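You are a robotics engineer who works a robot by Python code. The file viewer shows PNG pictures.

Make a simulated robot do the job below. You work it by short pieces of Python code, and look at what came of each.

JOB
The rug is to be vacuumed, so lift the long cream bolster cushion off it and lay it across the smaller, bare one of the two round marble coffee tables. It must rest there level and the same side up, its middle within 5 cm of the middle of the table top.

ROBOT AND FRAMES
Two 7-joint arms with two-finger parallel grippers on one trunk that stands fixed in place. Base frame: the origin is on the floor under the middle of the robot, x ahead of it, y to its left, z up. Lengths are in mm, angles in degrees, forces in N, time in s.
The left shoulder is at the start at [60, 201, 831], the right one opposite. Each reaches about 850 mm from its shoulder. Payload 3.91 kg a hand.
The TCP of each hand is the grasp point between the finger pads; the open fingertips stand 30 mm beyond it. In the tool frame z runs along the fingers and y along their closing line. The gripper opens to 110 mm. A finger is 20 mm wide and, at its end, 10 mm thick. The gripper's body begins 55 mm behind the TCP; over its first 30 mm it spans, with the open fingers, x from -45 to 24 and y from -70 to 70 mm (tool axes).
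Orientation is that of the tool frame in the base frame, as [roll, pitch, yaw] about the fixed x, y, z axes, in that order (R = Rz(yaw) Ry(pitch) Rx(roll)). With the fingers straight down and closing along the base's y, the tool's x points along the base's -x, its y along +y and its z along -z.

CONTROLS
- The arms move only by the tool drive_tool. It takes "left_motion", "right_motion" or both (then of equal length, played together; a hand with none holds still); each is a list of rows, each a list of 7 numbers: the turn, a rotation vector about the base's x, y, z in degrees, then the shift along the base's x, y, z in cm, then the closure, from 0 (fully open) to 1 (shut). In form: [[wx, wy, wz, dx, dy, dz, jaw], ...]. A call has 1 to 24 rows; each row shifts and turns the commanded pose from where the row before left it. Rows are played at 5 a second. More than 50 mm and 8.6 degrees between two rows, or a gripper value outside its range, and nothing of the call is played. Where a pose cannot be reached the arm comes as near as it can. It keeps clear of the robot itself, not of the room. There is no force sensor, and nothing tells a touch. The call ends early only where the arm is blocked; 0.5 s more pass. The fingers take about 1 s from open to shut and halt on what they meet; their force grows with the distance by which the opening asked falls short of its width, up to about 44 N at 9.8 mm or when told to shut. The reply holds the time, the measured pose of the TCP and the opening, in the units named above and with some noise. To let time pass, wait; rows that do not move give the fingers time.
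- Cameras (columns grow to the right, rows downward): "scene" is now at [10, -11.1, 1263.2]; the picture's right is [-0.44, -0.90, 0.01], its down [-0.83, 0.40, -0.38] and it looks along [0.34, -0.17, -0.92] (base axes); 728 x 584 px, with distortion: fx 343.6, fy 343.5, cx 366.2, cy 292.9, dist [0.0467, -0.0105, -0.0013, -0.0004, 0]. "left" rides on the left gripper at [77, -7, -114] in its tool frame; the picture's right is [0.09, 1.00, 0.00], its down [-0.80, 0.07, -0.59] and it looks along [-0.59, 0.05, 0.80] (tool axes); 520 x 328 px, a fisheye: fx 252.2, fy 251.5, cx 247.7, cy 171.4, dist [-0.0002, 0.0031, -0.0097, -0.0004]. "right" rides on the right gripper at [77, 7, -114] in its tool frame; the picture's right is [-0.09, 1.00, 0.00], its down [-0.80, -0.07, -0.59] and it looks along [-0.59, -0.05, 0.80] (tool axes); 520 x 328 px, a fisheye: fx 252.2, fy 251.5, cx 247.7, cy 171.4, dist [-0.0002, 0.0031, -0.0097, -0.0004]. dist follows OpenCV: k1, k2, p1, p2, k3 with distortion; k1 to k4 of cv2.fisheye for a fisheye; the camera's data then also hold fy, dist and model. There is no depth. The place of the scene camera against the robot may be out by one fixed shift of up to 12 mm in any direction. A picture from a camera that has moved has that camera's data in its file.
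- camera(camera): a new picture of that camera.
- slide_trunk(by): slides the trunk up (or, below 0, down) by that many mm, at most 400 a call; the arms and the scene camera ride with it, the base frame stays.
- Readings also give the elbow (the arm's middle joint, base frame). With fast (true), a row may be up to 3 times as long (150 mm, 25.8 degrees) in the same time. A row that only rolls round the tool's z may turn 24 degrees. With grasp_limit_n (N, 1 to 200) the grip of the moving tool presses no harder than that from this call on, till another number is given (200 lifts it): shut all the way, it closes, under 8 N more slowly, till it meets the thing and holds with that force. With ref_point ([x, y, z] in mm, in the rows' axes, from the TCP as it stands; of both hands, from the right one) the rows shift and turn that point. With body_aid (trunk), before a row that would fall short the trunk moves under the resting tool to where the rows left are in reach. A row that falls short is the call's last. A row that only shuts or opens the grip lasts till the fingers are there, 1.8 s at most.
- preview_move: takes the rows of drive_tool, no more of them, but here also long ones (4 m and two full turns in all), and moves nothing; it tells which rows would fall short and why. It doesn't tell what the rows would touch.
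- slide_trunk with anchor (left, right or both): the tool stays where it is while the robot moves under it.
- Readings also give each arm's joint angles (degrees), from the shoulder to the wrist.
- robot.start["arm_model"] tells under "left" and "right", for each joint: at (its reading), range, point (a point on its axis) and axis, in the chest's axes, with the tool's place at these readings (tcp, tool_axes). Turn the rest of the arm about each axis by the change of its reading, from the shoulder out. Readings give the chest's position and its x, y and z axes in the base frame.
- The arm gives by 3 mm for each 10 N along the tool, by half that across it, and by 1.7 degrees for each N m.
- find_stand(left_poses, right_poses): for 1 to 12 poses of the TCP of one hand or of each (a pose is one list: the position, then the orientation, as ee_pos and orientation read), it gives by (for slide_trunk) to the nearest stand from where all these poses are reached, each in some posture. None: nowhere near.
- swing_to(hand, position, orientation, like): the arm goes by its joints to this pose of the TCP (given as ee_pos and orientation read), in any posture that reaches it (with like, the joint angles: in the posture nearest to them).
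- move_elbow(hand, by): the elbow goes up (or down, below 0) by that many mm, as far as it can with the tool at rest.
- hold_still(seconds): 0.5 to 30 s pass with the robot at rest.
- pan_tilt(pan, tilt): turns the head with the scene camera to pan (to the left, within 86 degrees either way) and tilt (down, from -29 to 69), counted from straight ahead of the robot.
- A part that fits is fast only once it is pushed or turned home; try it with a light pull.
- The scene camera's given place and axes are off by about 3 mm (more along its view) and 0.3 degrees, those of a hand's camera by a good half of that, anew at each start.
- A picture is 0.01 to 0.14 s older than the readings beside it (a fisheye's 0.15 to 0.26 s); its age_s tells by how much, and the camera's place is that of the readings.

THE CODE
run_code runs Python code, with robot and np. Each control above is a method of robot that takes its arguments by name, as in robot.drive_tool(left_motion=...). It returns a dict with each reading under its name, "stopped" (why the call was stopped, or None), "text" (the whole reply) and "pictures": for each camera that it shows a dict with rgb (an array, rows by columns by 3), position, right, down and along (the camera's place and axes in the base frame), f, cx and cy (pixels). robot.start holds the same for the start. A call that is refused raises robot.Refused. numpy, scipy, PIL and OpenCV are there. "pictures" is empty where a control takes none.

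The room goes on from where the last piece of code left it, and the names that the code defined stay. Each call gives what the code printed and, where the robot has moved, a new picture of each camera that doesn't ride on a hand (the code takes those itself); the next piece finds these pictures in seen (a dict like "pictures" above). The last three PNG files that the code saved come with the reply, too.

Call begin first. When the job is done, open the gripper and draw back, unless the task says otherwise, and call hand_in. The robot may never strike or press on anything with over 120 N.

Request:
begin()

```text
The code runs in /workdir/runs/start0.
clock: 0.0
left_ee_pos: [442.2, -21.0, 785.3]
left_orientation: [-179.8, 0.1, -180.0]
left_grip_width: 109.9
left_joint angles: [-36.6, 43.0, -3.2, 84.6, -16.0, 65.7, 42.4]
left_elbow: [242.5, 155.9, 1107.7]
right_ee_pos: [276.3, -422.8, 754.7]
right_orientation: [-179.8, -0.1, 180.0]
right_grip_width: 109.9
right_joint angles: [33.0, 2.9, -5.4, 116.1, -19.9, 50.9, -27.1]
right_elbow: [73.3, -327.3, 1145.2]
trunk travel left (down, up): [-275.0, 315.0]
chest position: [-10.4, 9.7, 836.8]
chest axes: [[0.9999, 0.0001, 0.0117], [0.0, 0.9999, -0.0122], [-0.0117, 0.0122, 0.9999]]
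head pan, tilt: [-25.9, 68.4]
at 0 s; pictures: scene
```

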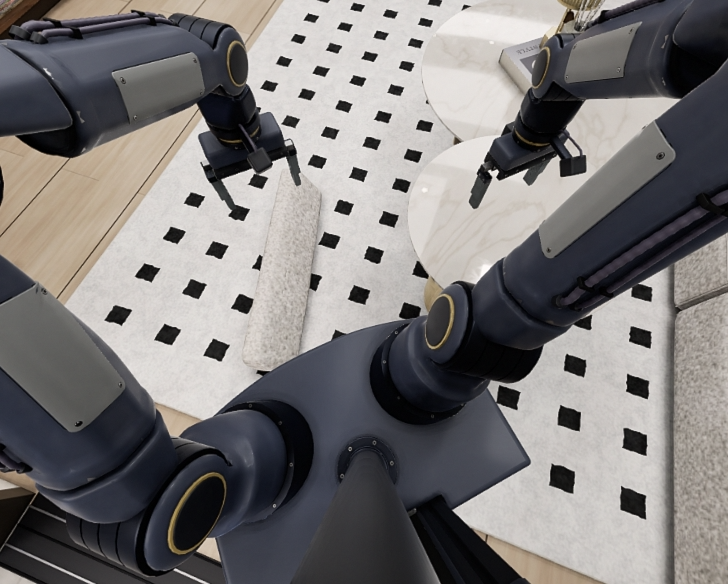

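```python
from PIL import Image
import cv2, json
s=robot.start
print({k:(v if k not in('pictures',) else list(v.keys())) for k,v in s.items()})
def save(p,name,sc=2):
    im=Image.fromarray(p['rgb']); im=im.resize((im.width*sc,im.height*sc),Image.LANCZOS); im.save(name)
P0=s['pictures']['scene']
print({k:v for k,v in P0.items() if k!='rgb'})
save(P0,'s0.png')
L0=robot.camera(camera='left')['pictures']['left']; R0=robot.camera(camera='right')['pictures']['right']
save(L0,'l0.png');save(R0,'r0.png')
print({k:v for k,v in L0.items() if k!='rgb'})
```

```text
{'stopped': None, 'text': 'clock: 0.0\nleft_ee_pos: [442.2, -21.0, 785.3]\nleft_orientation: [-179.8, 0.1, -180.0]\nleft_grip_width: 109.9\nleft_joint angles: [-36.6, 43.0, -3.2, 84.6, -16.0, 65.7, 42.4]\nleft_elbow: [242.5, 155.9, 1107.7]\nright_ee_pos: [276.3, -422.8, 754.7]\nright_orientation: [-179.8, -0.1, 180.0]\nright_grip_width: 109.9\nright_joint angles: [33.0, 2.9, -5.4, 116.1, -19.9, 50.9, -27.1]\nright_elbow: [73.3, -327.3, 1145.2]\ntrunk travel left (down, up): [-275.0, 315.0]\nchest position: [-10.4, 9.7, 836.8]\nchest axes: [[0.9999, 0.0001, 0.0117], [0.0, 0.9999, -0.0122], [-0.0117, 0.0122, 0.9999]]\nhead pan, tilt: [-25.9, 68.4]', 'clock': 0.0, 'left_ee_pos': [442.2, -21.0, 785.3], 'left_orientation': [-179.8, 0.1, -180.0], 'left_grip_width': 109.9, 'left_joint angles': [-36.6, 43.0, -3.2, 84.6, -16.0, 65.7, 42.4], 'left_elbow': [242.5, 155.9, 1107.7], 'right_ee_pos': [276.3, -422.8, 754.7], 'right_orientation': [-179.8, -0.1, 180.0], 'right_grip_width': 109.9, 'right_joint angles': [33.0, 2.9, -5.4, 116.1, -19.9, 50.9, -27.1], 'right_elbow': [73.3, -327.3, 1145.2], 'trunk travel left (down, up)': [-275.0, 315.0], 'chest position': [-10.4, 9.7, 836.8], 'chest axes': [[0.9999, 0.0001, 0.0117], [0.0, 0.9999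, -0.0122], [-0.0117, 0.0122, 0.9999]], 'head pan, tilt': [-25.9, 68.4], 'pictures': ['scene', 'right', 'left'], 'arm_model': {'left': {'at': [-36.57, 42.96, -3.15, 84.62, -15.97, 65.71, 42.43], 'range': [[-129.0, 129.0], [-84.0, 118.0], [-147.0, 147.0], [2.0, 152.0], [-164.0, 164.0], [-115.0, 115.0], [-172.0, 172.0]], 'point': [[67.9, 138.0, -156.0], [69.7, 191.3, -4.1], [126.2, 177.0, 78.9], [258.0, 143.8, 272.5], [324.2, 83.3, 228.5], [464.9, -45.1, 135.1], [463.3, -43.4, 65.1]], 'axis': [[0.0111, 0.3314, 0.9434], [0.5927, 0.7577, -0.2731], [-0.557, 0.1406, -0.8185], [0.5598, 0.7916, -0.2449], [-0.6631, 0.6052, 0.4406], [0.6749, 0.7379, 0.0022], [0.0223, -0.0234, 0.9995]], 'slides': [False, False, False, False, False, False, False], 'tcp': [460.3, -40.3, -69.8], 'tool_axes': [[-0.9998, 0.0, 0.0223], [0.0006, 0.9997, 0.0234], [-0.0223, 0.0234, -0.9995]]}, 'right': {'at': [33.04, 2.87, -5.41, 116.09, -19.87, 50.9, -27.06], 'range': [[-129.0, 129.0], [-84.0, 118.0], [-147.0, 147.0], [2.0, 152.0], [-164.0, 164.0], [-115.0, 115.0], [-172.0, 172.0]], 'point': [[67.9, -154.5, -159.6], [69.7, -211.5, -9.1], [75.0, -250.0, 84.6], [87.5, -339.7, 303.1], [155.0, -373.6, 237.9], [298.5, -445.5, 99.1], [296.9, -443.9, 29.1]], 'axis': [[-0.011, 0.3544, -0.9351], [0.5486, 0.7839, 0.2907], [0.0528, -0.3794, 0.9237], [0.6249, 0.7341, 0.2658], [0.6764, -0.3389, -0.654], [0.4551, 0.8904, 0.0092], [-0.0229, 0.0221, -0.9995]], 'slides': [False, False, False, False, False, False, False], 'tcp': [293.8, -440.9, -105.8], 'tool_axes': [[-0.9998, -0.0001, 0.0229], [0.0004, 0.9998, 0.0221], [-0.0229, 0.0221, -0.9995]]}}}
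{'position': array([  10. ,  -11.1, 1263.2]), 'right': array([-0.4365, -0.8997,  0.0059]), 'down': array([-0.8319,  0.4011, -0.3835]), 'along': array([ 0.3426, -0.1723, -0.9235]), 'f': 343.6, 'cx': 366.2, 'cy': 292.9, 'fy': 343.5, 'dist': array([ 0.0467, -0.0105, -0.0013, -0.0004,  0.    ]), 'model': 'radial', 'age_s': 0.049}
{'position': array([366.1, -27.8, 897.7]), 'right': array([-0.0871,  0.9962, -0.0018]), 'down': array([0.801 , 0.0712, 0.5944]), 'along': array([ 0.5923,  0.0504, -0.8042]), 'f': 252.2, 'cx': 247.7, 'cy': 171.4, 'fy': 251.5, 'dist': array([-0.0002,  0.0031, -0.0097, -0.0004]), 'model': 'fisheye', 'age_s': 0.231}
at 0 s; pictures: s0.png, l0.png, r0.png
```

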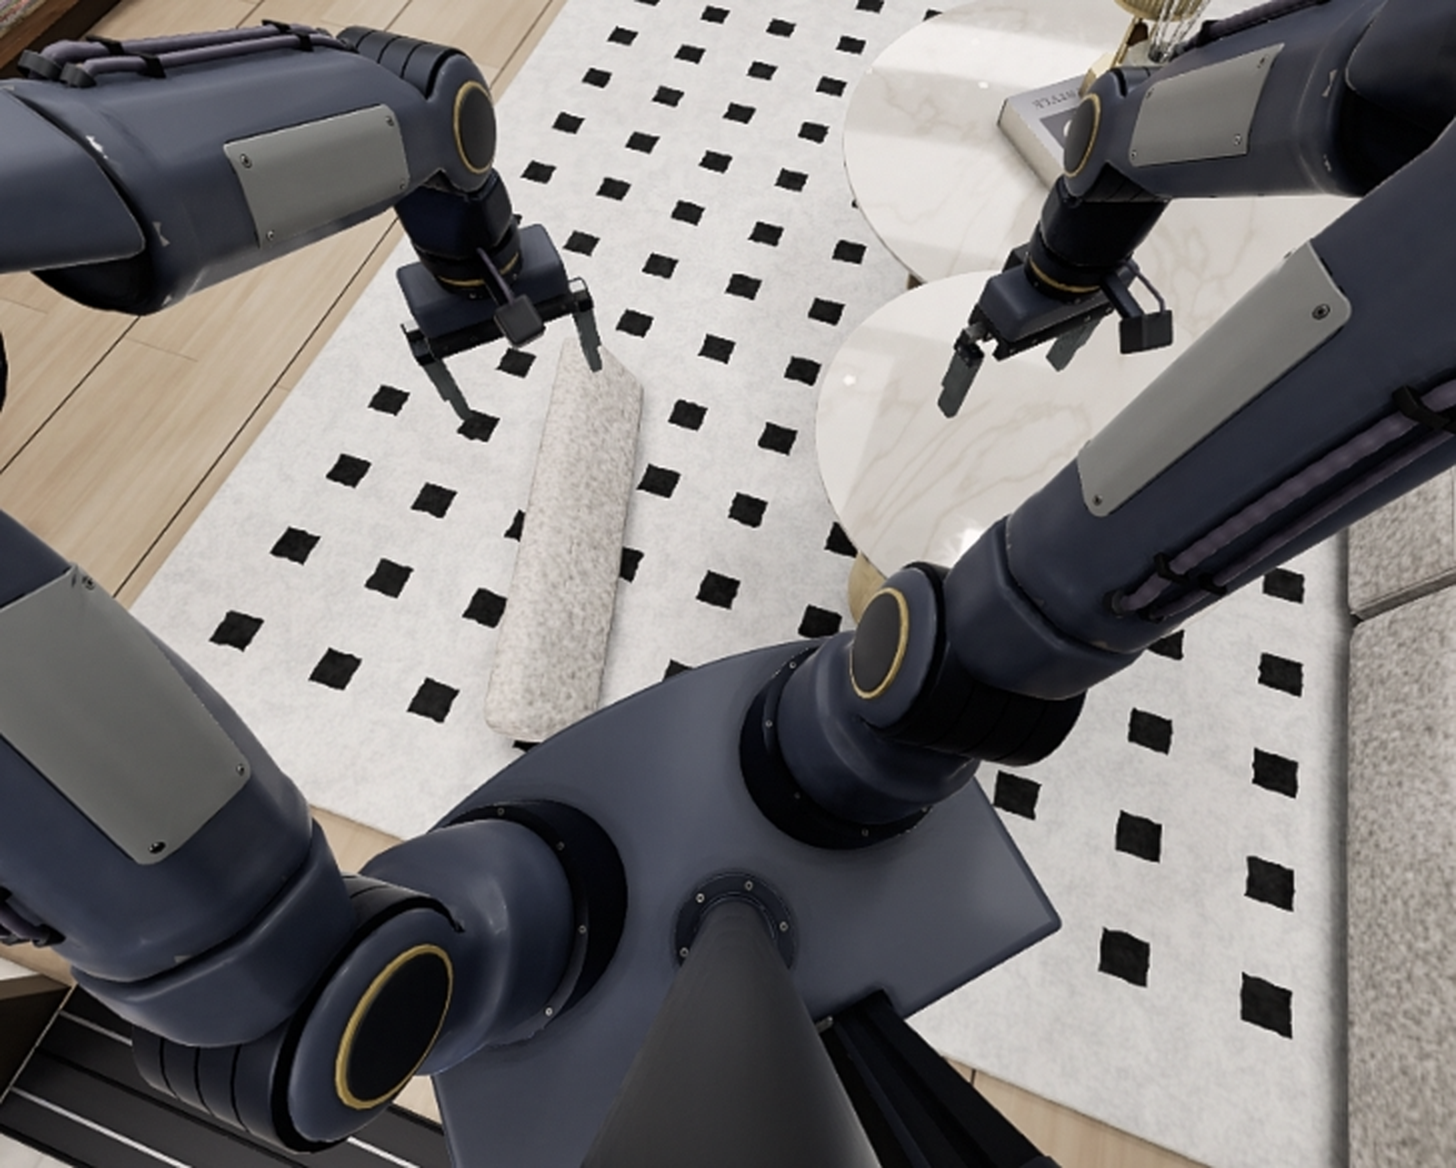

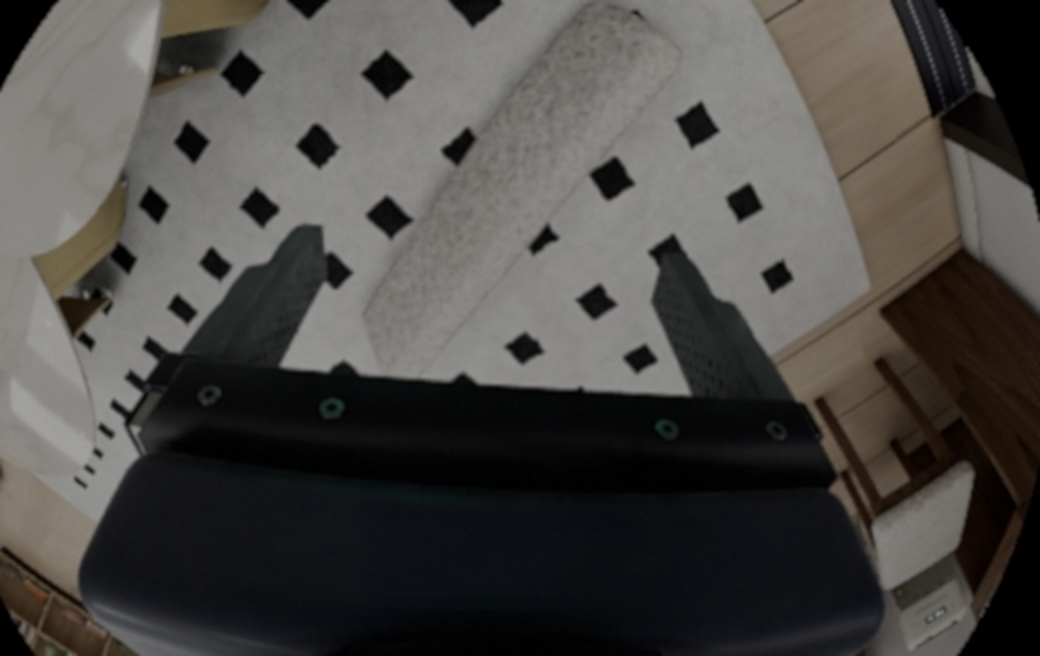

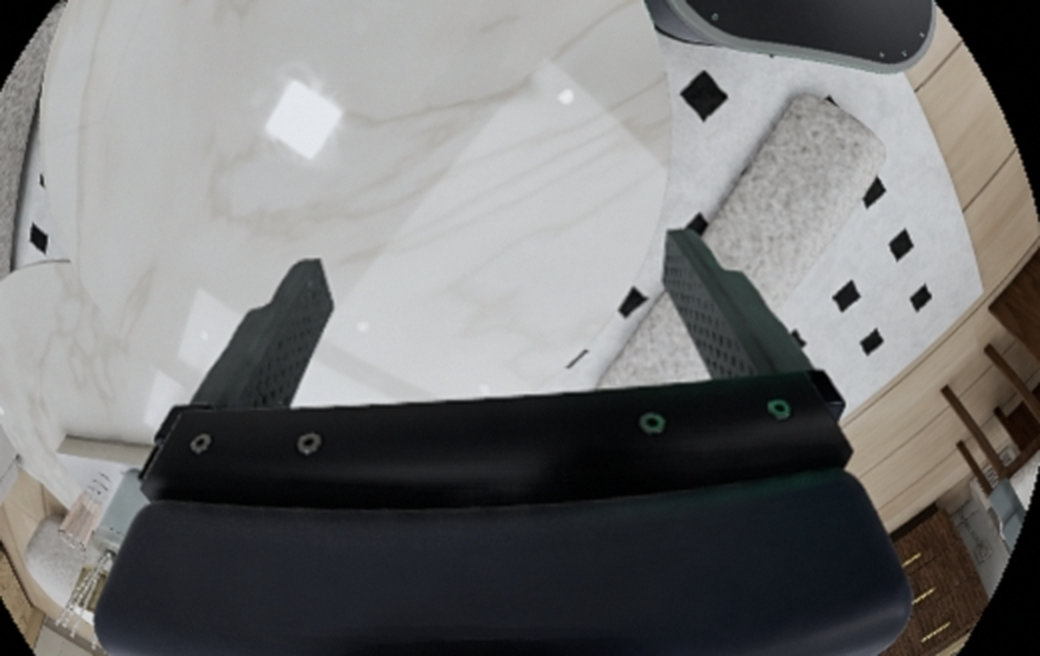

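```python
from scipy.spatial.transform import Rotation as Rot
from scipy.optimize import least_squares
np.set_printoptions(suppress=True,precision=1,linewidth=160)
def K(p): return np.array([[p['f'],0,p['cx']],[0,p.get('fy',p['f']),p['cy']],[0,0,1.]])
def Rm(p):
    M=np.array([p['right'],p['down'],p['along']],float).T
    u,_,v=np.linalg.svd(M); return u@v
def rays(p,uv):
    uv=np.array(uv,float).reshape(-1,1,2)
    if p['model']=='fisheye':
        x=(uv[:,0,0]-p['cx'])/p['f']; y=(uv[:,0,1]-p['cy'])/p['fy']
        td=np.hypot(x,y); t=td.copy(); k=p['dist']
        for _ in range(30):
            f=t*(1+k[0]*t**2+k[1]*t**4+k[2]*t**6+k[3]*t**8)-td
            df=1+3*k[0]*t**2+5*k[1]*t**4+7*k[2]*t**6+9*k[3]*t**8
            t-=f/df
        s=np.sin(t)/np.maximum(td,1e-9)
        d=np.c_[x*s,y*s,np.cos(t)]
    else:
        n=cv2.undistortPoints(uv,K(p),np.array(p['dist'],float)).reshape(-1,2)
        d=np.c_[n,np.ones(len(n))]
    d=d@Rm(p).T
    return d/np.linalg.norm(d,axis=1)[:,None]
def proj(p,X):
    X=np.array(X,float).reshape(-1,3); c=(X-p['position'])@Rm(p)
    if p['model']=='fisheye':
        r=np.hypot(c[:,0],c[:,1]); t=np.arctan2(r,c[:,2]); k=p['dist']
        td=t*(1+k[0]*t**2+k[1]*t**4+k[2]*t**6+k[3]*t**8)
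        return np.c_[p['cx']+p['f']*td*c[:,0]/np.maximum(r,1e-9),p['cy']+p['fy']*td*c[:,1]/np.maximum(r,1e-9)]
    return cv2.projectPoints(c,np.zeros(3),np.zeros(3),K(p),np.array(p['dist'],float))[0].reshape(-1,2)
def onz(p,uv,z):
    d=rays(p,uv); t=(z-p['position'][2])/d[:,2]; return p['position']+d*t[:,None]
def tri(*obs):
    A=np.zeros((3,3));b=np.zeros(3)
    for p,uv in obs:
        d=rays(p,uv)[0]; M=np.eye(3)-np.outer(d,d); A+=M; b+=M@p['position']
    X=np.linalg.solve(A,b)
    return X,[float(np.linalg.norm(proj(p,X)[0]-uv)) for p,uv in obs]
for z in (10,60,100):
    print(z); print(onz(P0,np.array([[487,718],[560,738],[643,385],[565,340],[600,690]])/2,z))
    print(onz(L0,np.array([[598,3],[682,48],[364,315],[420,370]])/2,z))
    print(onz(R0,np.array([[800,95],[885,155]])/2,z))
tp=np.array([[816,425],[830,500],[860,553],[830,350],[870,310],[930,280],[990,270]])/2
tr=np.array([[645,0],[667,100],[668,170],[655,240],[620,305],[565,370],[44,100],[45,200],[70,260]])/2
for z in (300,350,400,450,500):
    a=onz(P0,tp,z); b=onz(R0,tr,z)
    for q in (a,b):
        A=np.c_[2*q[:,:2],np.ones(len(q))]; s_=np.linalg.lstsq(A,(q[:,:2]**2).sum(1),rcond=None)[0]
        print(z,s_[:2],np.sqrt(s_[2]+s_[0]**2+s_[1]**2))
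```

```text
10
[[ 434.3  269.1   10. ]
 [ 342.7  163.7   10. ]
 [ 997.9 -277.    10. ]
 [1189.4 -165.7   10. ]
 [ 393.3   67.1   10. ]]
[[ 309.   135.4   10. ]
 [ 359.3  293.3   10. ]
 [ 970.6 -260.5   10. ]
 [1113.  -138.2   10. ]]
[[314.2 132.1  10. ]
 [415.3 375.9  10. ]]
60
[[ 417.4  257.9   60. ]
 [ 329.4  156.7   60. ]
 [ 958.5 -266.4   60. ]
 [1142.4 -159.5   60. ]
 [ 378.    63.9   60. ]]
[[ 312.2  126.2   60. ]
 [ 359.7  275.2   60. ]
 [ 936.5 -247.4   60. ]
 [1070.9 -132.    60. ]]
[[307.4 100.1  60. ]
 [402.6 329.7  60. ]]
100
[[ 403.9  249.   100. ]
 [ 318.8  151.1  100. ]
 [ 927.  -257.9  100. ]
 [1104.7 -154.6  100. ]
 [ 365.8   61.4  100. ]]
[[ 314.8  118.9  100. ]
 [ 360.   260.7  100. ]
 [ 909.3 -236.9  100. ]
 [1037.3 -127.   100. ]]
[[302.   74.5 100. ]
 [392.5 292.7 100. ]]
300 [ 395.5 -754. ] 362.48597269213815
300 [ 353.6 -679.1] 454.12853834169516
350 [ 375.5 -715.4] 343.66921746593687
350 [ 339.9 -656. ] 414.0819300223214
400 [ 355.5 -676.9] 324.8524622351778
400 [ 326.2 -632.8] 374.0353217029482
450 [ 335.5 -638.3] 306.0357070083941
450 [ 312.5 -609.6] 333.9887133835757
500 [ 315.4 -599.7] 287.21895178161185
500 [ 298.9 -586.5] 293.94210506420217
at 0 s; pictures: none, as the robot has not moved
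```

```python
r=robot.pan_tilt(pan=0,tilt=55); print(r['text']); P1=r['pictures'].get('scene') or robot.camera(camera='scene')['pictures']['scene']; save(P1,'s1.png')
r=robot.pan_tilt(pan=-60,tilt=50); P2=r['pictures'].get('scene') or robot.camera(camera='scene')['pictures']['scene']; save(P2,'s2.png')
print(P1['position'],P2['position'])
```

```text
clock: 1.3
left_ee_pos: [442.2, -20.7, 785.0]
left_orientation: [-179.8, 0.1, -180.0]
left_grip_width: 109.9
left_joint angles: [-36.5, 42.9, -3.2, 84.8, -16.0, 65.5, 42.4]
left_elbow: [244.3, 155.4, 1111.9]
right_ee_pos: [275.4, -423.4, 752.9]
right_orientation: [-179.7, 0.0, 180.0]
right_grip_width: 109.9
right_joint angles: [33.0, 2.8, -5.6, 116.3, -20.0, 50.7, -27.1]
right_elbow: [73.3, -327.3, 1145.2]
trunk travel left (down, up): [-275.0, 315.0]
chest position: [-10.4, 9.7, 836.8]
chest axes: [[0.9999, 0.0001, 0.0117], [0.0, 0.9999, -0.0123], [-0.0117, 0.0123, 0.9999]]
head pan, tilt: [-0.1, 54.9]
[  34.2   15.6 1279.7] [  -2.6  -57.6 1287.2]
at 3 s; pictures: scene, s1.png, s2.png
```

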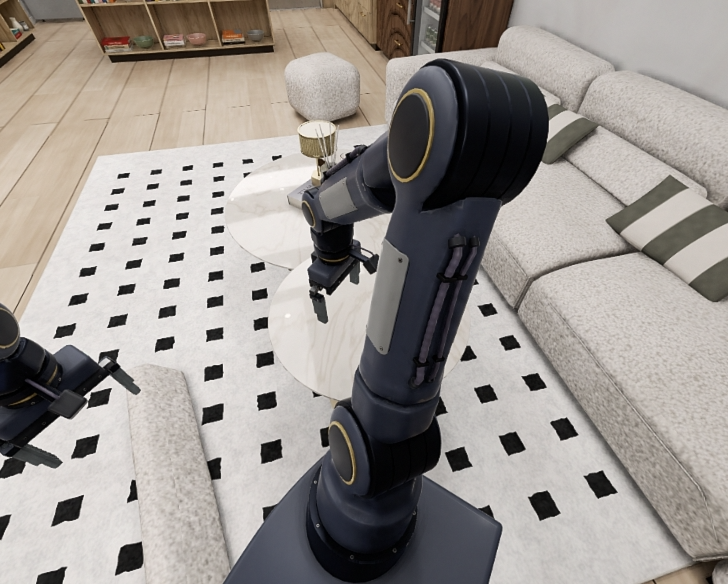

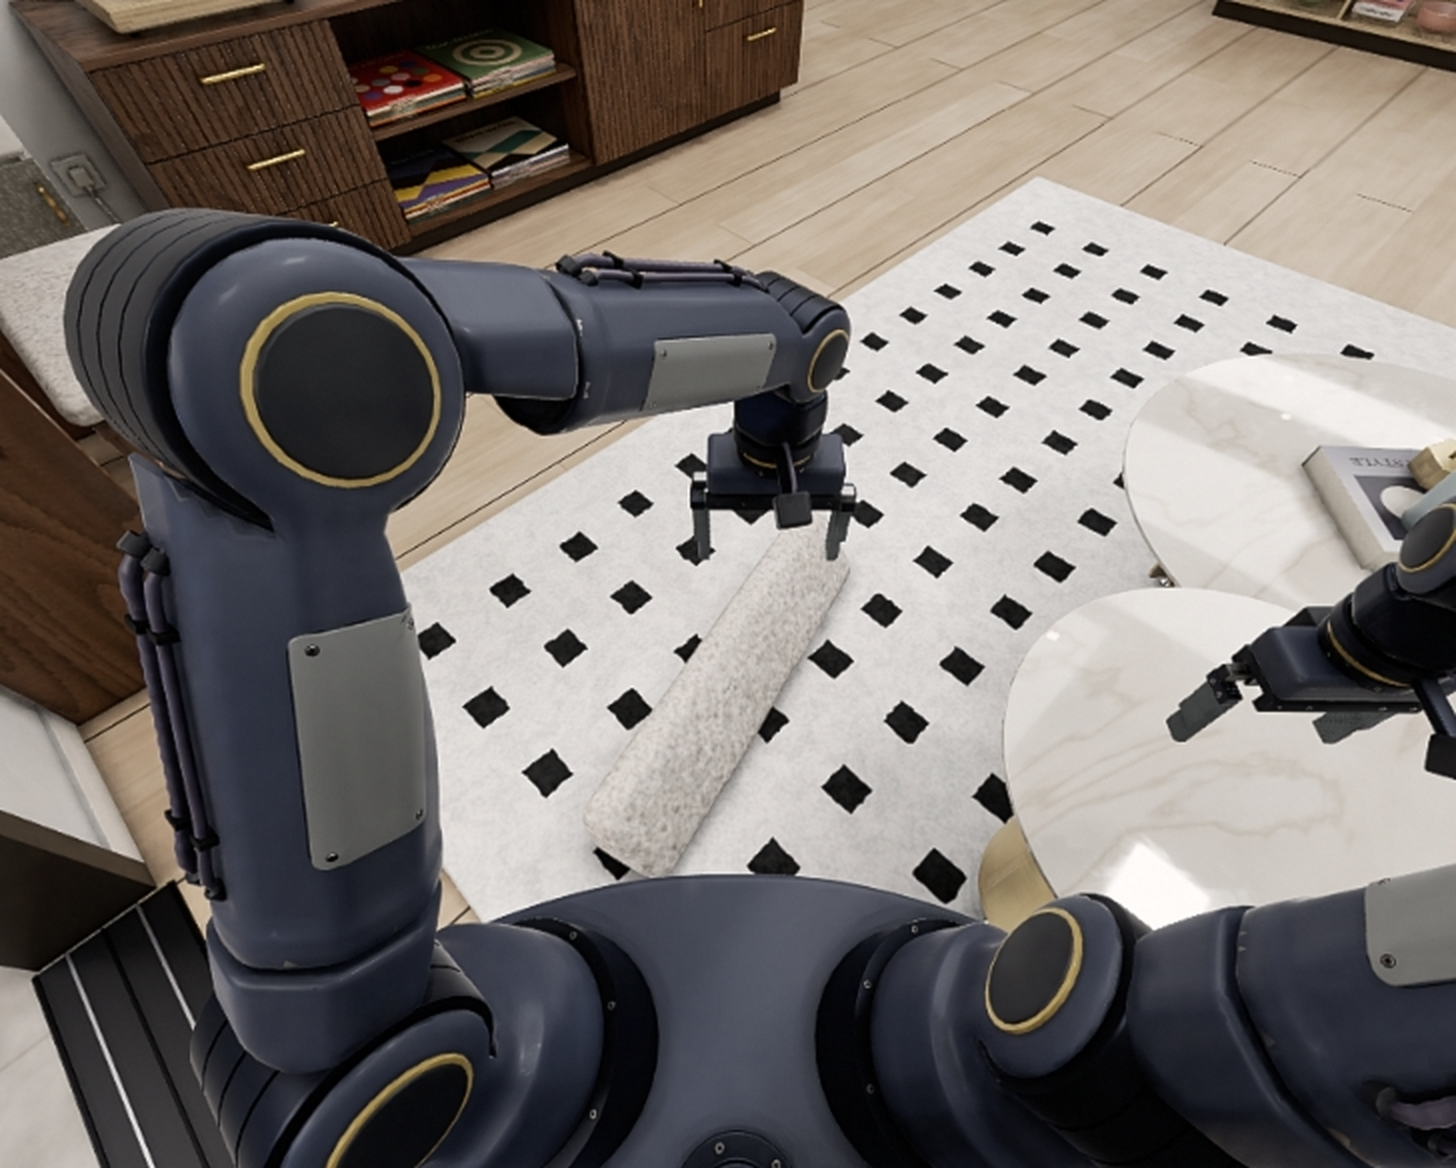

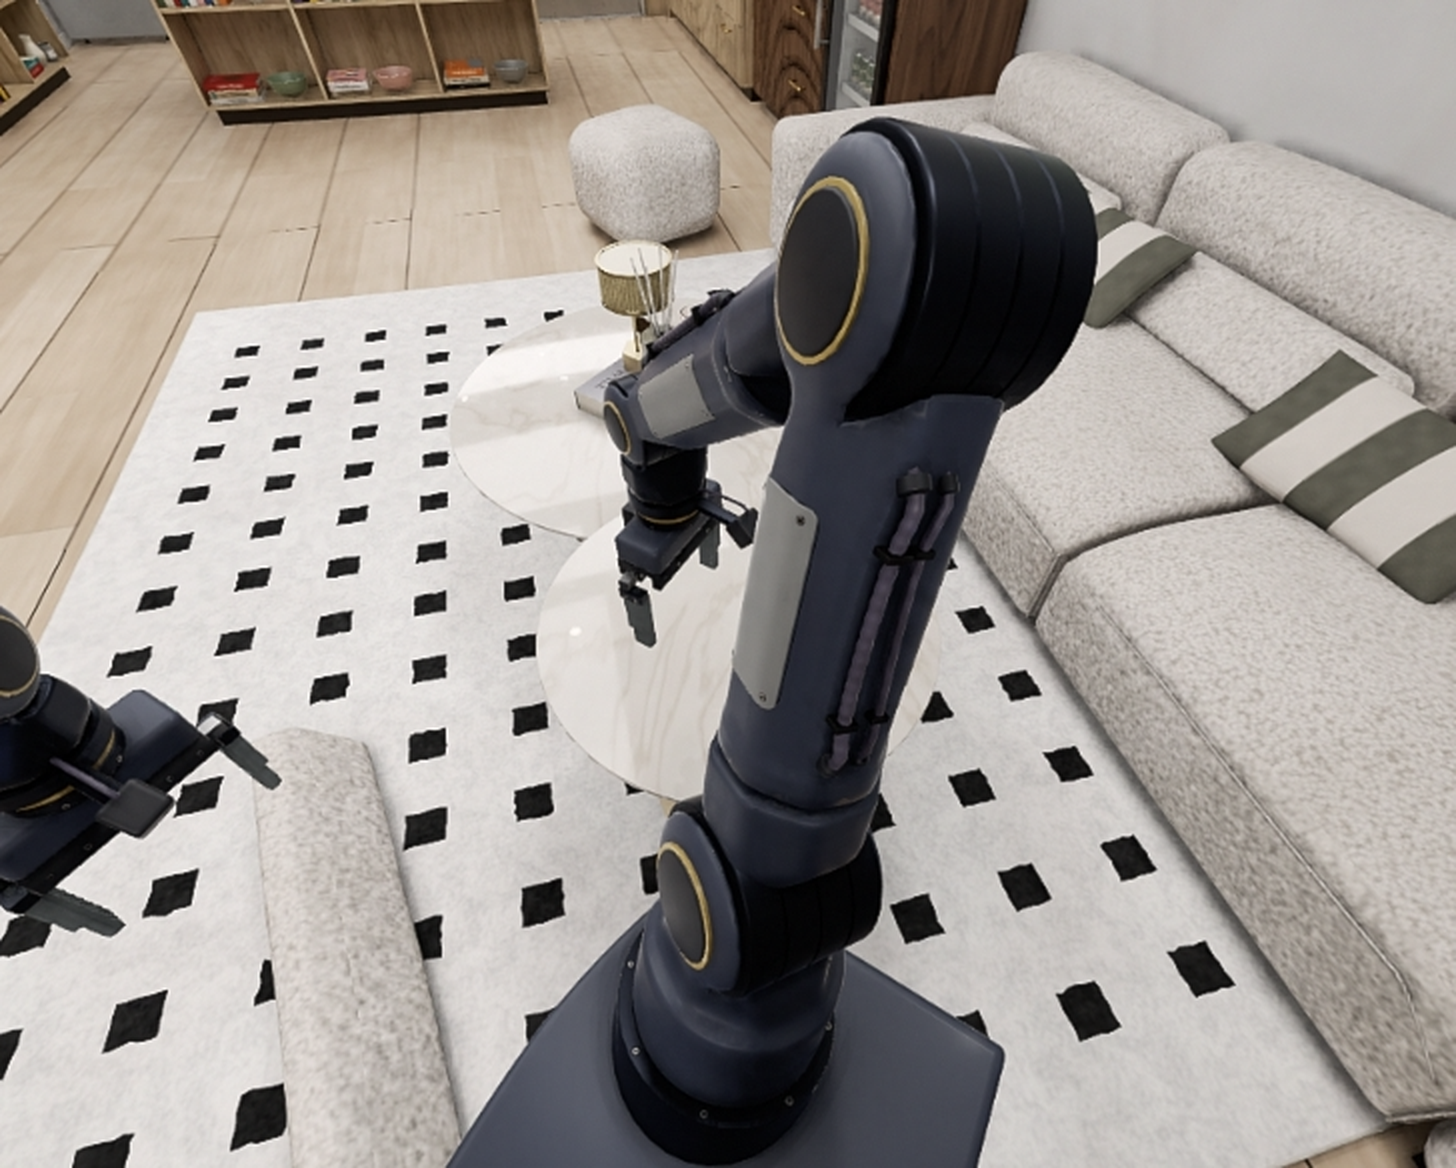

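```python
ST={}
def upd(r):
    for k,v in r.items():
        if k not in('pictures','text'): ST[k]=v
    return r
upd(r)
def RR(o): return Rot.from_euler('xyz',o,degrees=True)
def pose(h): return np.array(ST[h+'_ee_pos'],float),RR(ST[h+'_orientation'])
JAW={'left':0.,'right':0.}
def mkrows(p0,R0,p1,R1,jaw,n=None,step=40,astep=7):
    dp=np.array(p1,float)-p0; w=(R1*R0.inv()).as_rotvec(degrees=True)
    if n is None: n=max(1,int(np.ceil(max(np.linalg.norm(dp)/step,np.linalg.norm(w)/astep))))
    return [list(map(float,np.r_[w/n,dp/n/10,jaw])) for _ in range(n)]
def brief():
    for h in('left','right'):
        print(h,ST[h+'_ee_pos'],ST[h+'_orientation'],'w',ST[h+'_grip_width'],'q',ST[h+'_joint angles'],'elb',ST[h+'_elbow'])
    print('t',ST['clock'],'trunk',ST['trunk travel left (down, up)'],'stopped',ST['stopped'])
def goto(h,p1,R1=None,step=40,astep=7,**kw):
    p0,R0=pose(h)
    if R1 is None:R1=R0
    rows=mkrows(p0,R0,p1,R1,JAW[h],step=step,astep=astep)
    for i in range(0,len(rows),24):
        r=upd(robot.drive_tool(**{h+'_motion':rows[i:i+24]},**kw))
        if r['stopped']: print('STOP',r['stopped']); break
    return r
def cam(c):
    r=robot.camera(camera=c); return r['pictures'][c]
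def down(yaw=0,tilt=0):
    # fingers down, camera behind, facing yaw; tilt>0 leans the fingers forward
    return Rot.from_euler('z',yaw,degrees=True)*Rot.from_euler('y',-tilt,degrees=True)*RR([180,0,180])
print(down(0,30).as_matrix())
r=goto('left',[480,120,450],down(-31,0)); brief()
L1=cam('left'); save(L1,'l1.png')
```

```text
[[-0.9  0.   0.5]
 [ 0.   1.   0. ]
 [-0.5  0.  -0.9]]
left [483.0, 118.0, 448.3] [-180.0, 0.0, 149.1] w 109.9 q [-7.7, 75.4, -6.5, 85.3, -34.1, 26.3, 6.6] elb [387.8, 188.7, 926.4]
right [275.7, -422.5, 752.6] [-179.7, 0.0, 180.0] w 109.9 q [33.0, 2.9, -5.6, 116.3, -19.9, 50.6, -27.1] elb [73.3, -327.3, 1145.2]
t 6.1 trunk [-275.0, 315.0] stopped None
at 6 s; pictures: scene, l1.png
```

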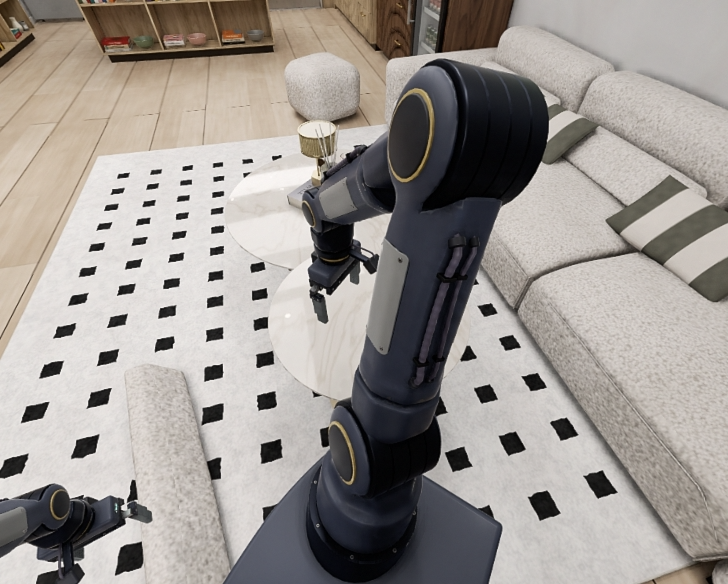

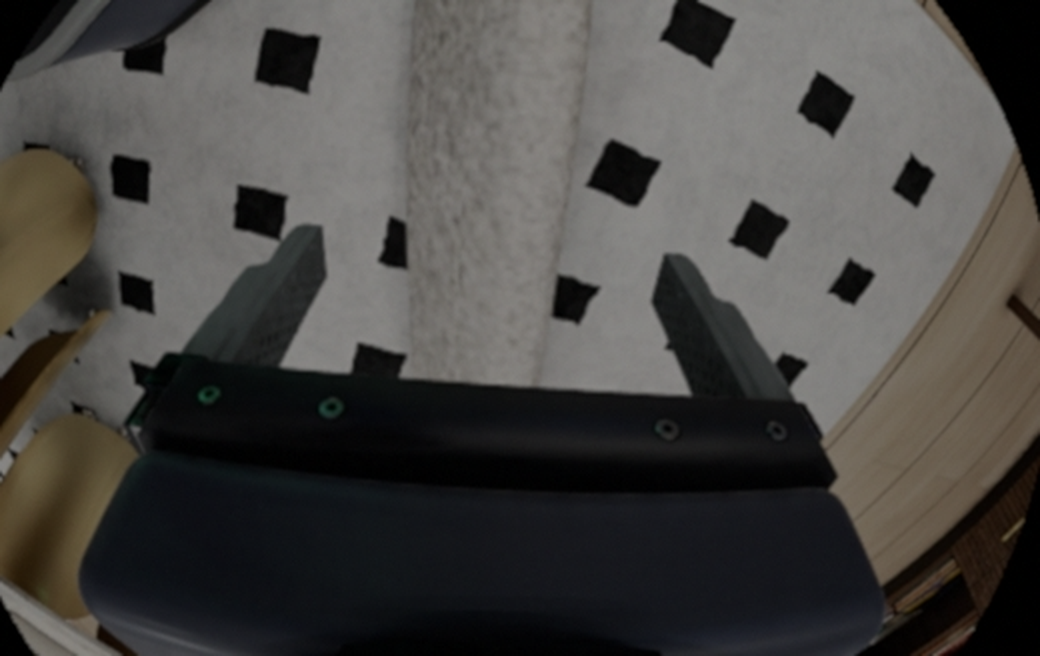

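```python
def enh(p,name,sc=2,g=1.0):
    a=p['rgb'].astype(float); hi=np.percentile(a,99.5); a=np.clip(a/hi,0,1)**g*255
    im=Image.fromarray(a.astype(np.uint8)); im=im.resize((im.width*sc,im.height*sc),Image.LANCZOS); im.save(name)
r=goto('left',[430,150,480],down(-31,-15)); brief()
L2=cam('left'); enh(L2,'l2.png')
print(robot.preview_move(left_motion=mkrows(*pose('left'),[520,380,330],down(-110,0),0,n=4))['text'])
```

```text
left [428.6, 149.2, 480.9] [179.9, -14.9, 148.9] w 109.9 q [-8.5, 70.8, -6.5, 90.0, -31.5, 41.2, 4.6] elb [376.0, 193.7, 949.7]
right [275.7, -422.5, 752.6] [-179.7, 0.0, 180.0] w 109.9 q [33.0, 2.9, -5.6, 116.3, -19.9, 50.6, -27.1] elb [73.3, -327.3, 1145.2]
t 7.2 trunk [-275.0, 315.0] stopped None
every row is in reach
at 7 s; pictures: scene, l2.png
```

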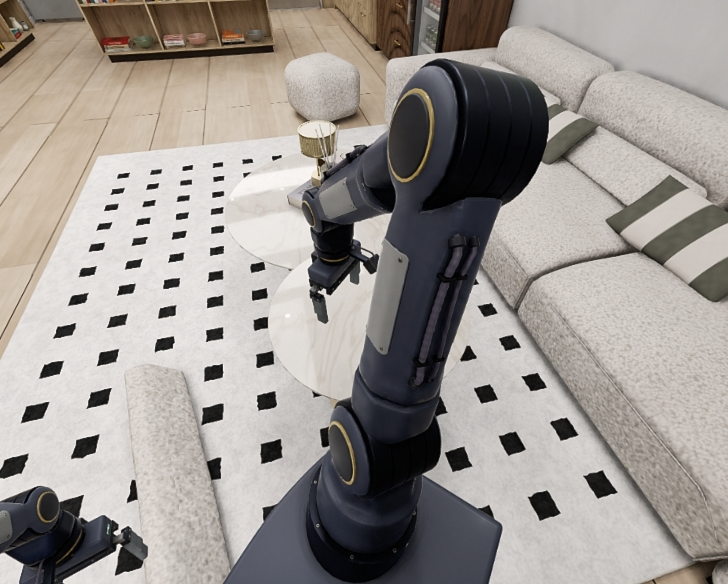

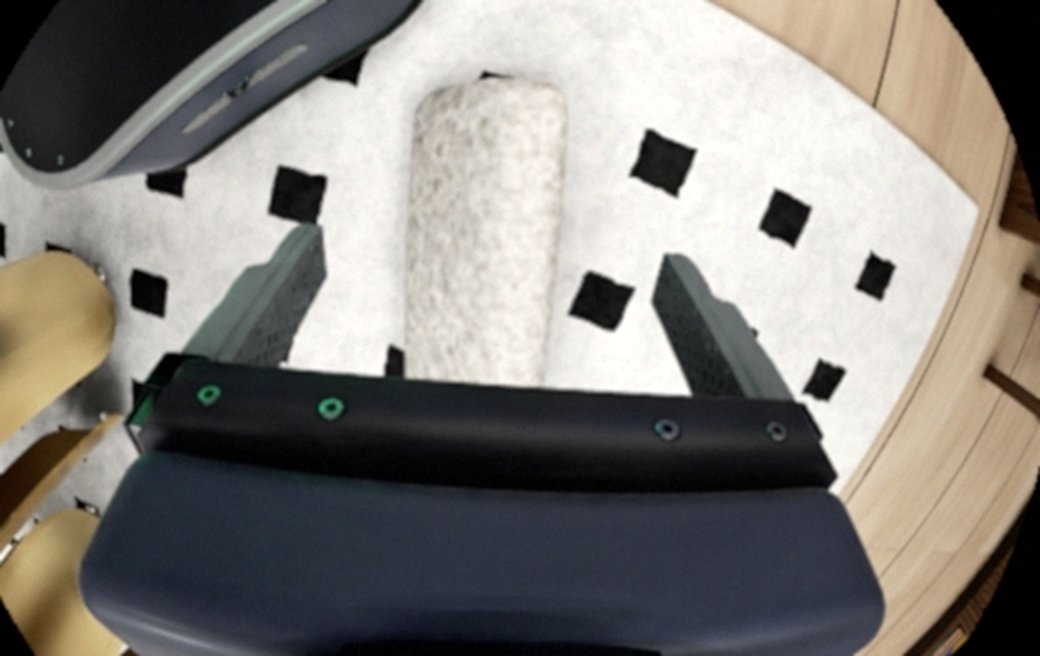

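```python
print(onz(P1,np.array([[80,722],[140,880],[180,885],[410,250]])/2,0))
print('base',onz(L2,np.array([[420,5],[300,90],[190,165],[60,187]])/2,50))
print('near end',onz(L2,np.array([[415,100],[490,76],[566,95],[406,370],[545,380],[408,230],[560,230]])/2,60))
r=upd(robot.pan_tilt(pan=35,tilt=62)); P3=cam('scene'); save(P3,'s3.png')
```

```text
[[ 620.3 1256.     0. ]
 [ 331.6 1003.1    0. ]
 [ 322.7  934.1    0. ]
 [2350.8 1092.3    0. ]]
base [[ 200.9  181.6   50. ]
 [ 219.4   19.7   50. ]
 [ 215.  -148.6   50. ]
 [  97.5 -368.1   50. ]]
near end [[299.9 128.3  60. ]
 [312.9 210.8  60. ]
 [366.  274.9  60. ]
 [570.8 -30.7  60. ]
 [658.8 114.1  60. ]
 [424.   54.9  60. ]
 [499.2 204.9  60. ]]
at 9 s; pictures: scene, s3.png
```

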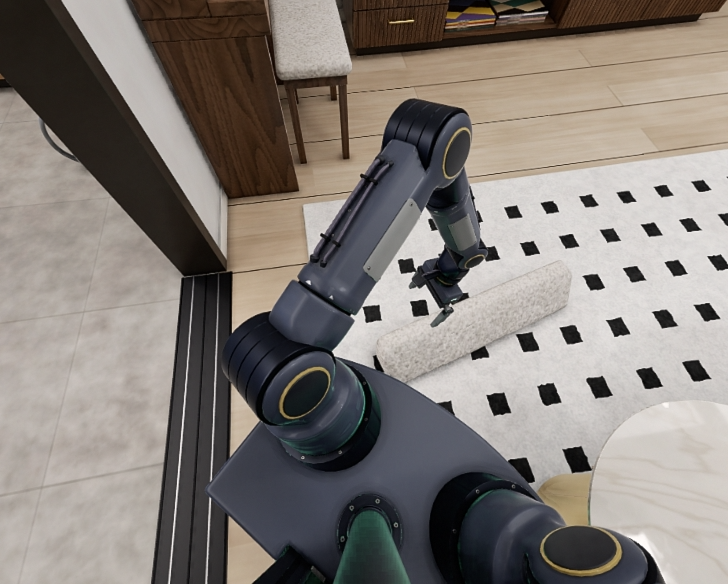

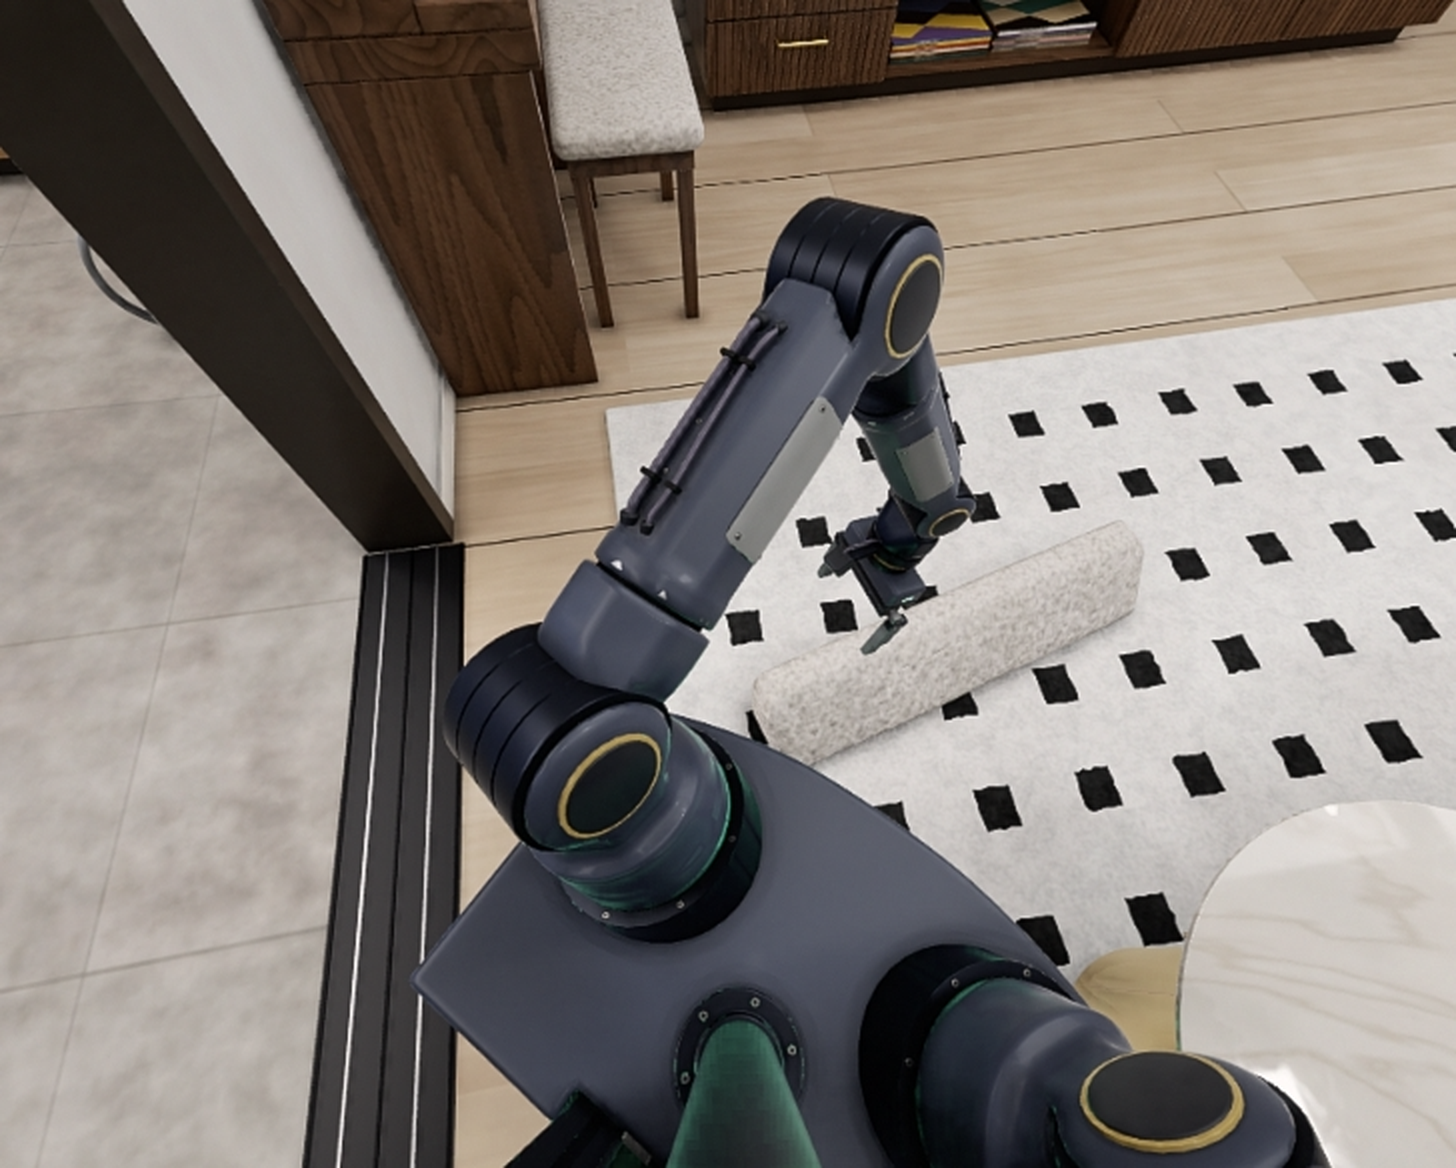

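```python
r=goto('left',[520,380,330],down(-110,0)); brief()
L3=cam('left'); enh(L3,'l3.png')
print(robot.preview_move(left_motion=mkrows(*pose('left'),[520,400,250],down(-120,20),0,n=4))['text'])
```

```text
left [520.1, 381.4, 330.2] [180.0, -0.1, 69.8] w 109.9 q [36.3, 88.3, 14.2, 52.9, -54.6, 39.2, -103.8] elb [333.2, 394.5, 772.5]
right [275.6, -422.6, 752.6] [-179.7, 0.0, 180.0] w 109.9 q [33.1, 3.0, -5.7, 116.2, -19.8, 50.6, -27.3] elb [75.3, -327.8, 1145.6]
t 12.1 trunk [-275.0, 315.0] stopped None
left hand would fall short: row 4 (row 4: joint 4 at its end (1 is at the shoulder); short by 20.0 mm and 5.0 degrees; the last pose is in reach with the trunk moved by -200.0 mm; with body_aid the robot looks for a place from which the rows are in reach)
at 12 s; pictures: scene, l3.png
```

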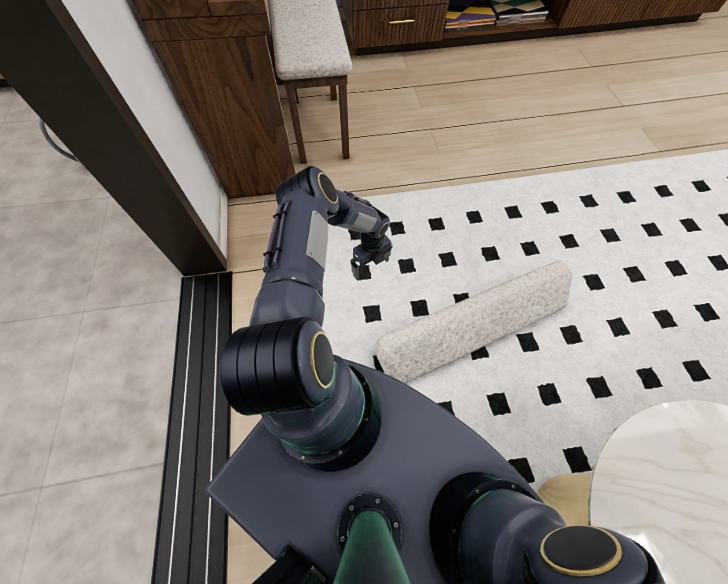

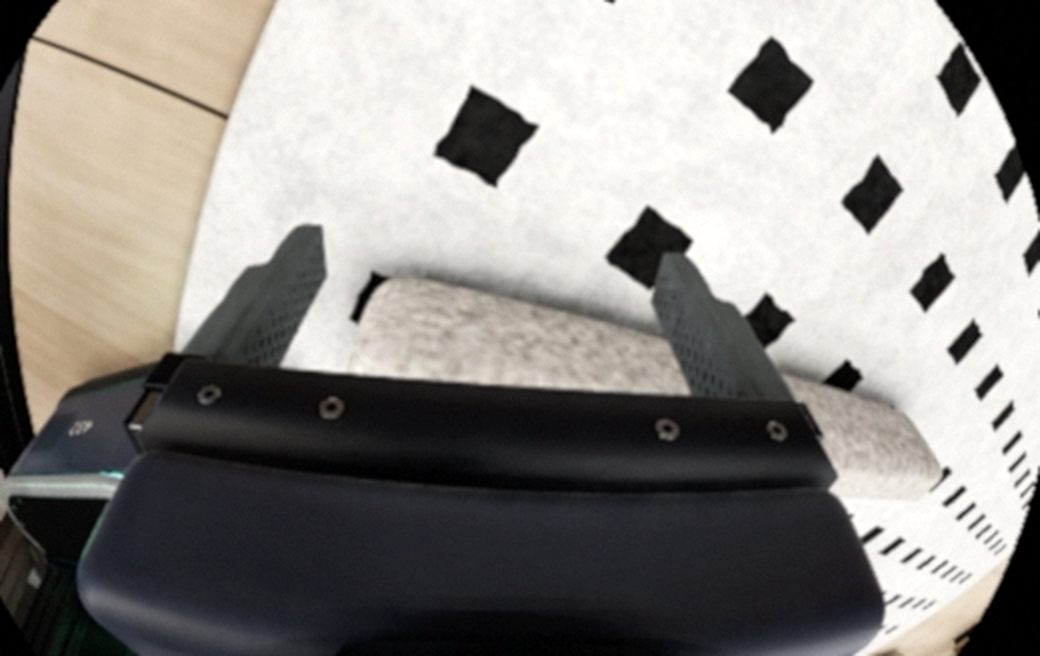

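```python
r=goto('right',[520,-120,800],down(0,0)); brief()
r=upd(robot.pan_tilt(pan=-62,tilt=52)); P4=cam('scene'); save(P4,'s4.png')
R1=cam('right'); enh(R1,'r1.png')
```

```text
left [520.3, 380.9, 330.5] [179.9, -0.3, 69.9] w 109.9 q [36.2, 88.1, 14.0, 53.4, -54.7, 38.9, -103.2] elb [333.5, 394.7, 771.6]
right [521.6, -121.0, 799.0] [179.8, 0.1, 179.9] w 109.9 q [-5.4, 38.3, 13.6, 78.9, -27.7, 72.1, 27.3] elb [268.1, -275.6, 1086.0]
t 15.2 trunk [-275.0, 315.0] stopped None
at 17 s; pictures: scene, s4.png, r1.png
```

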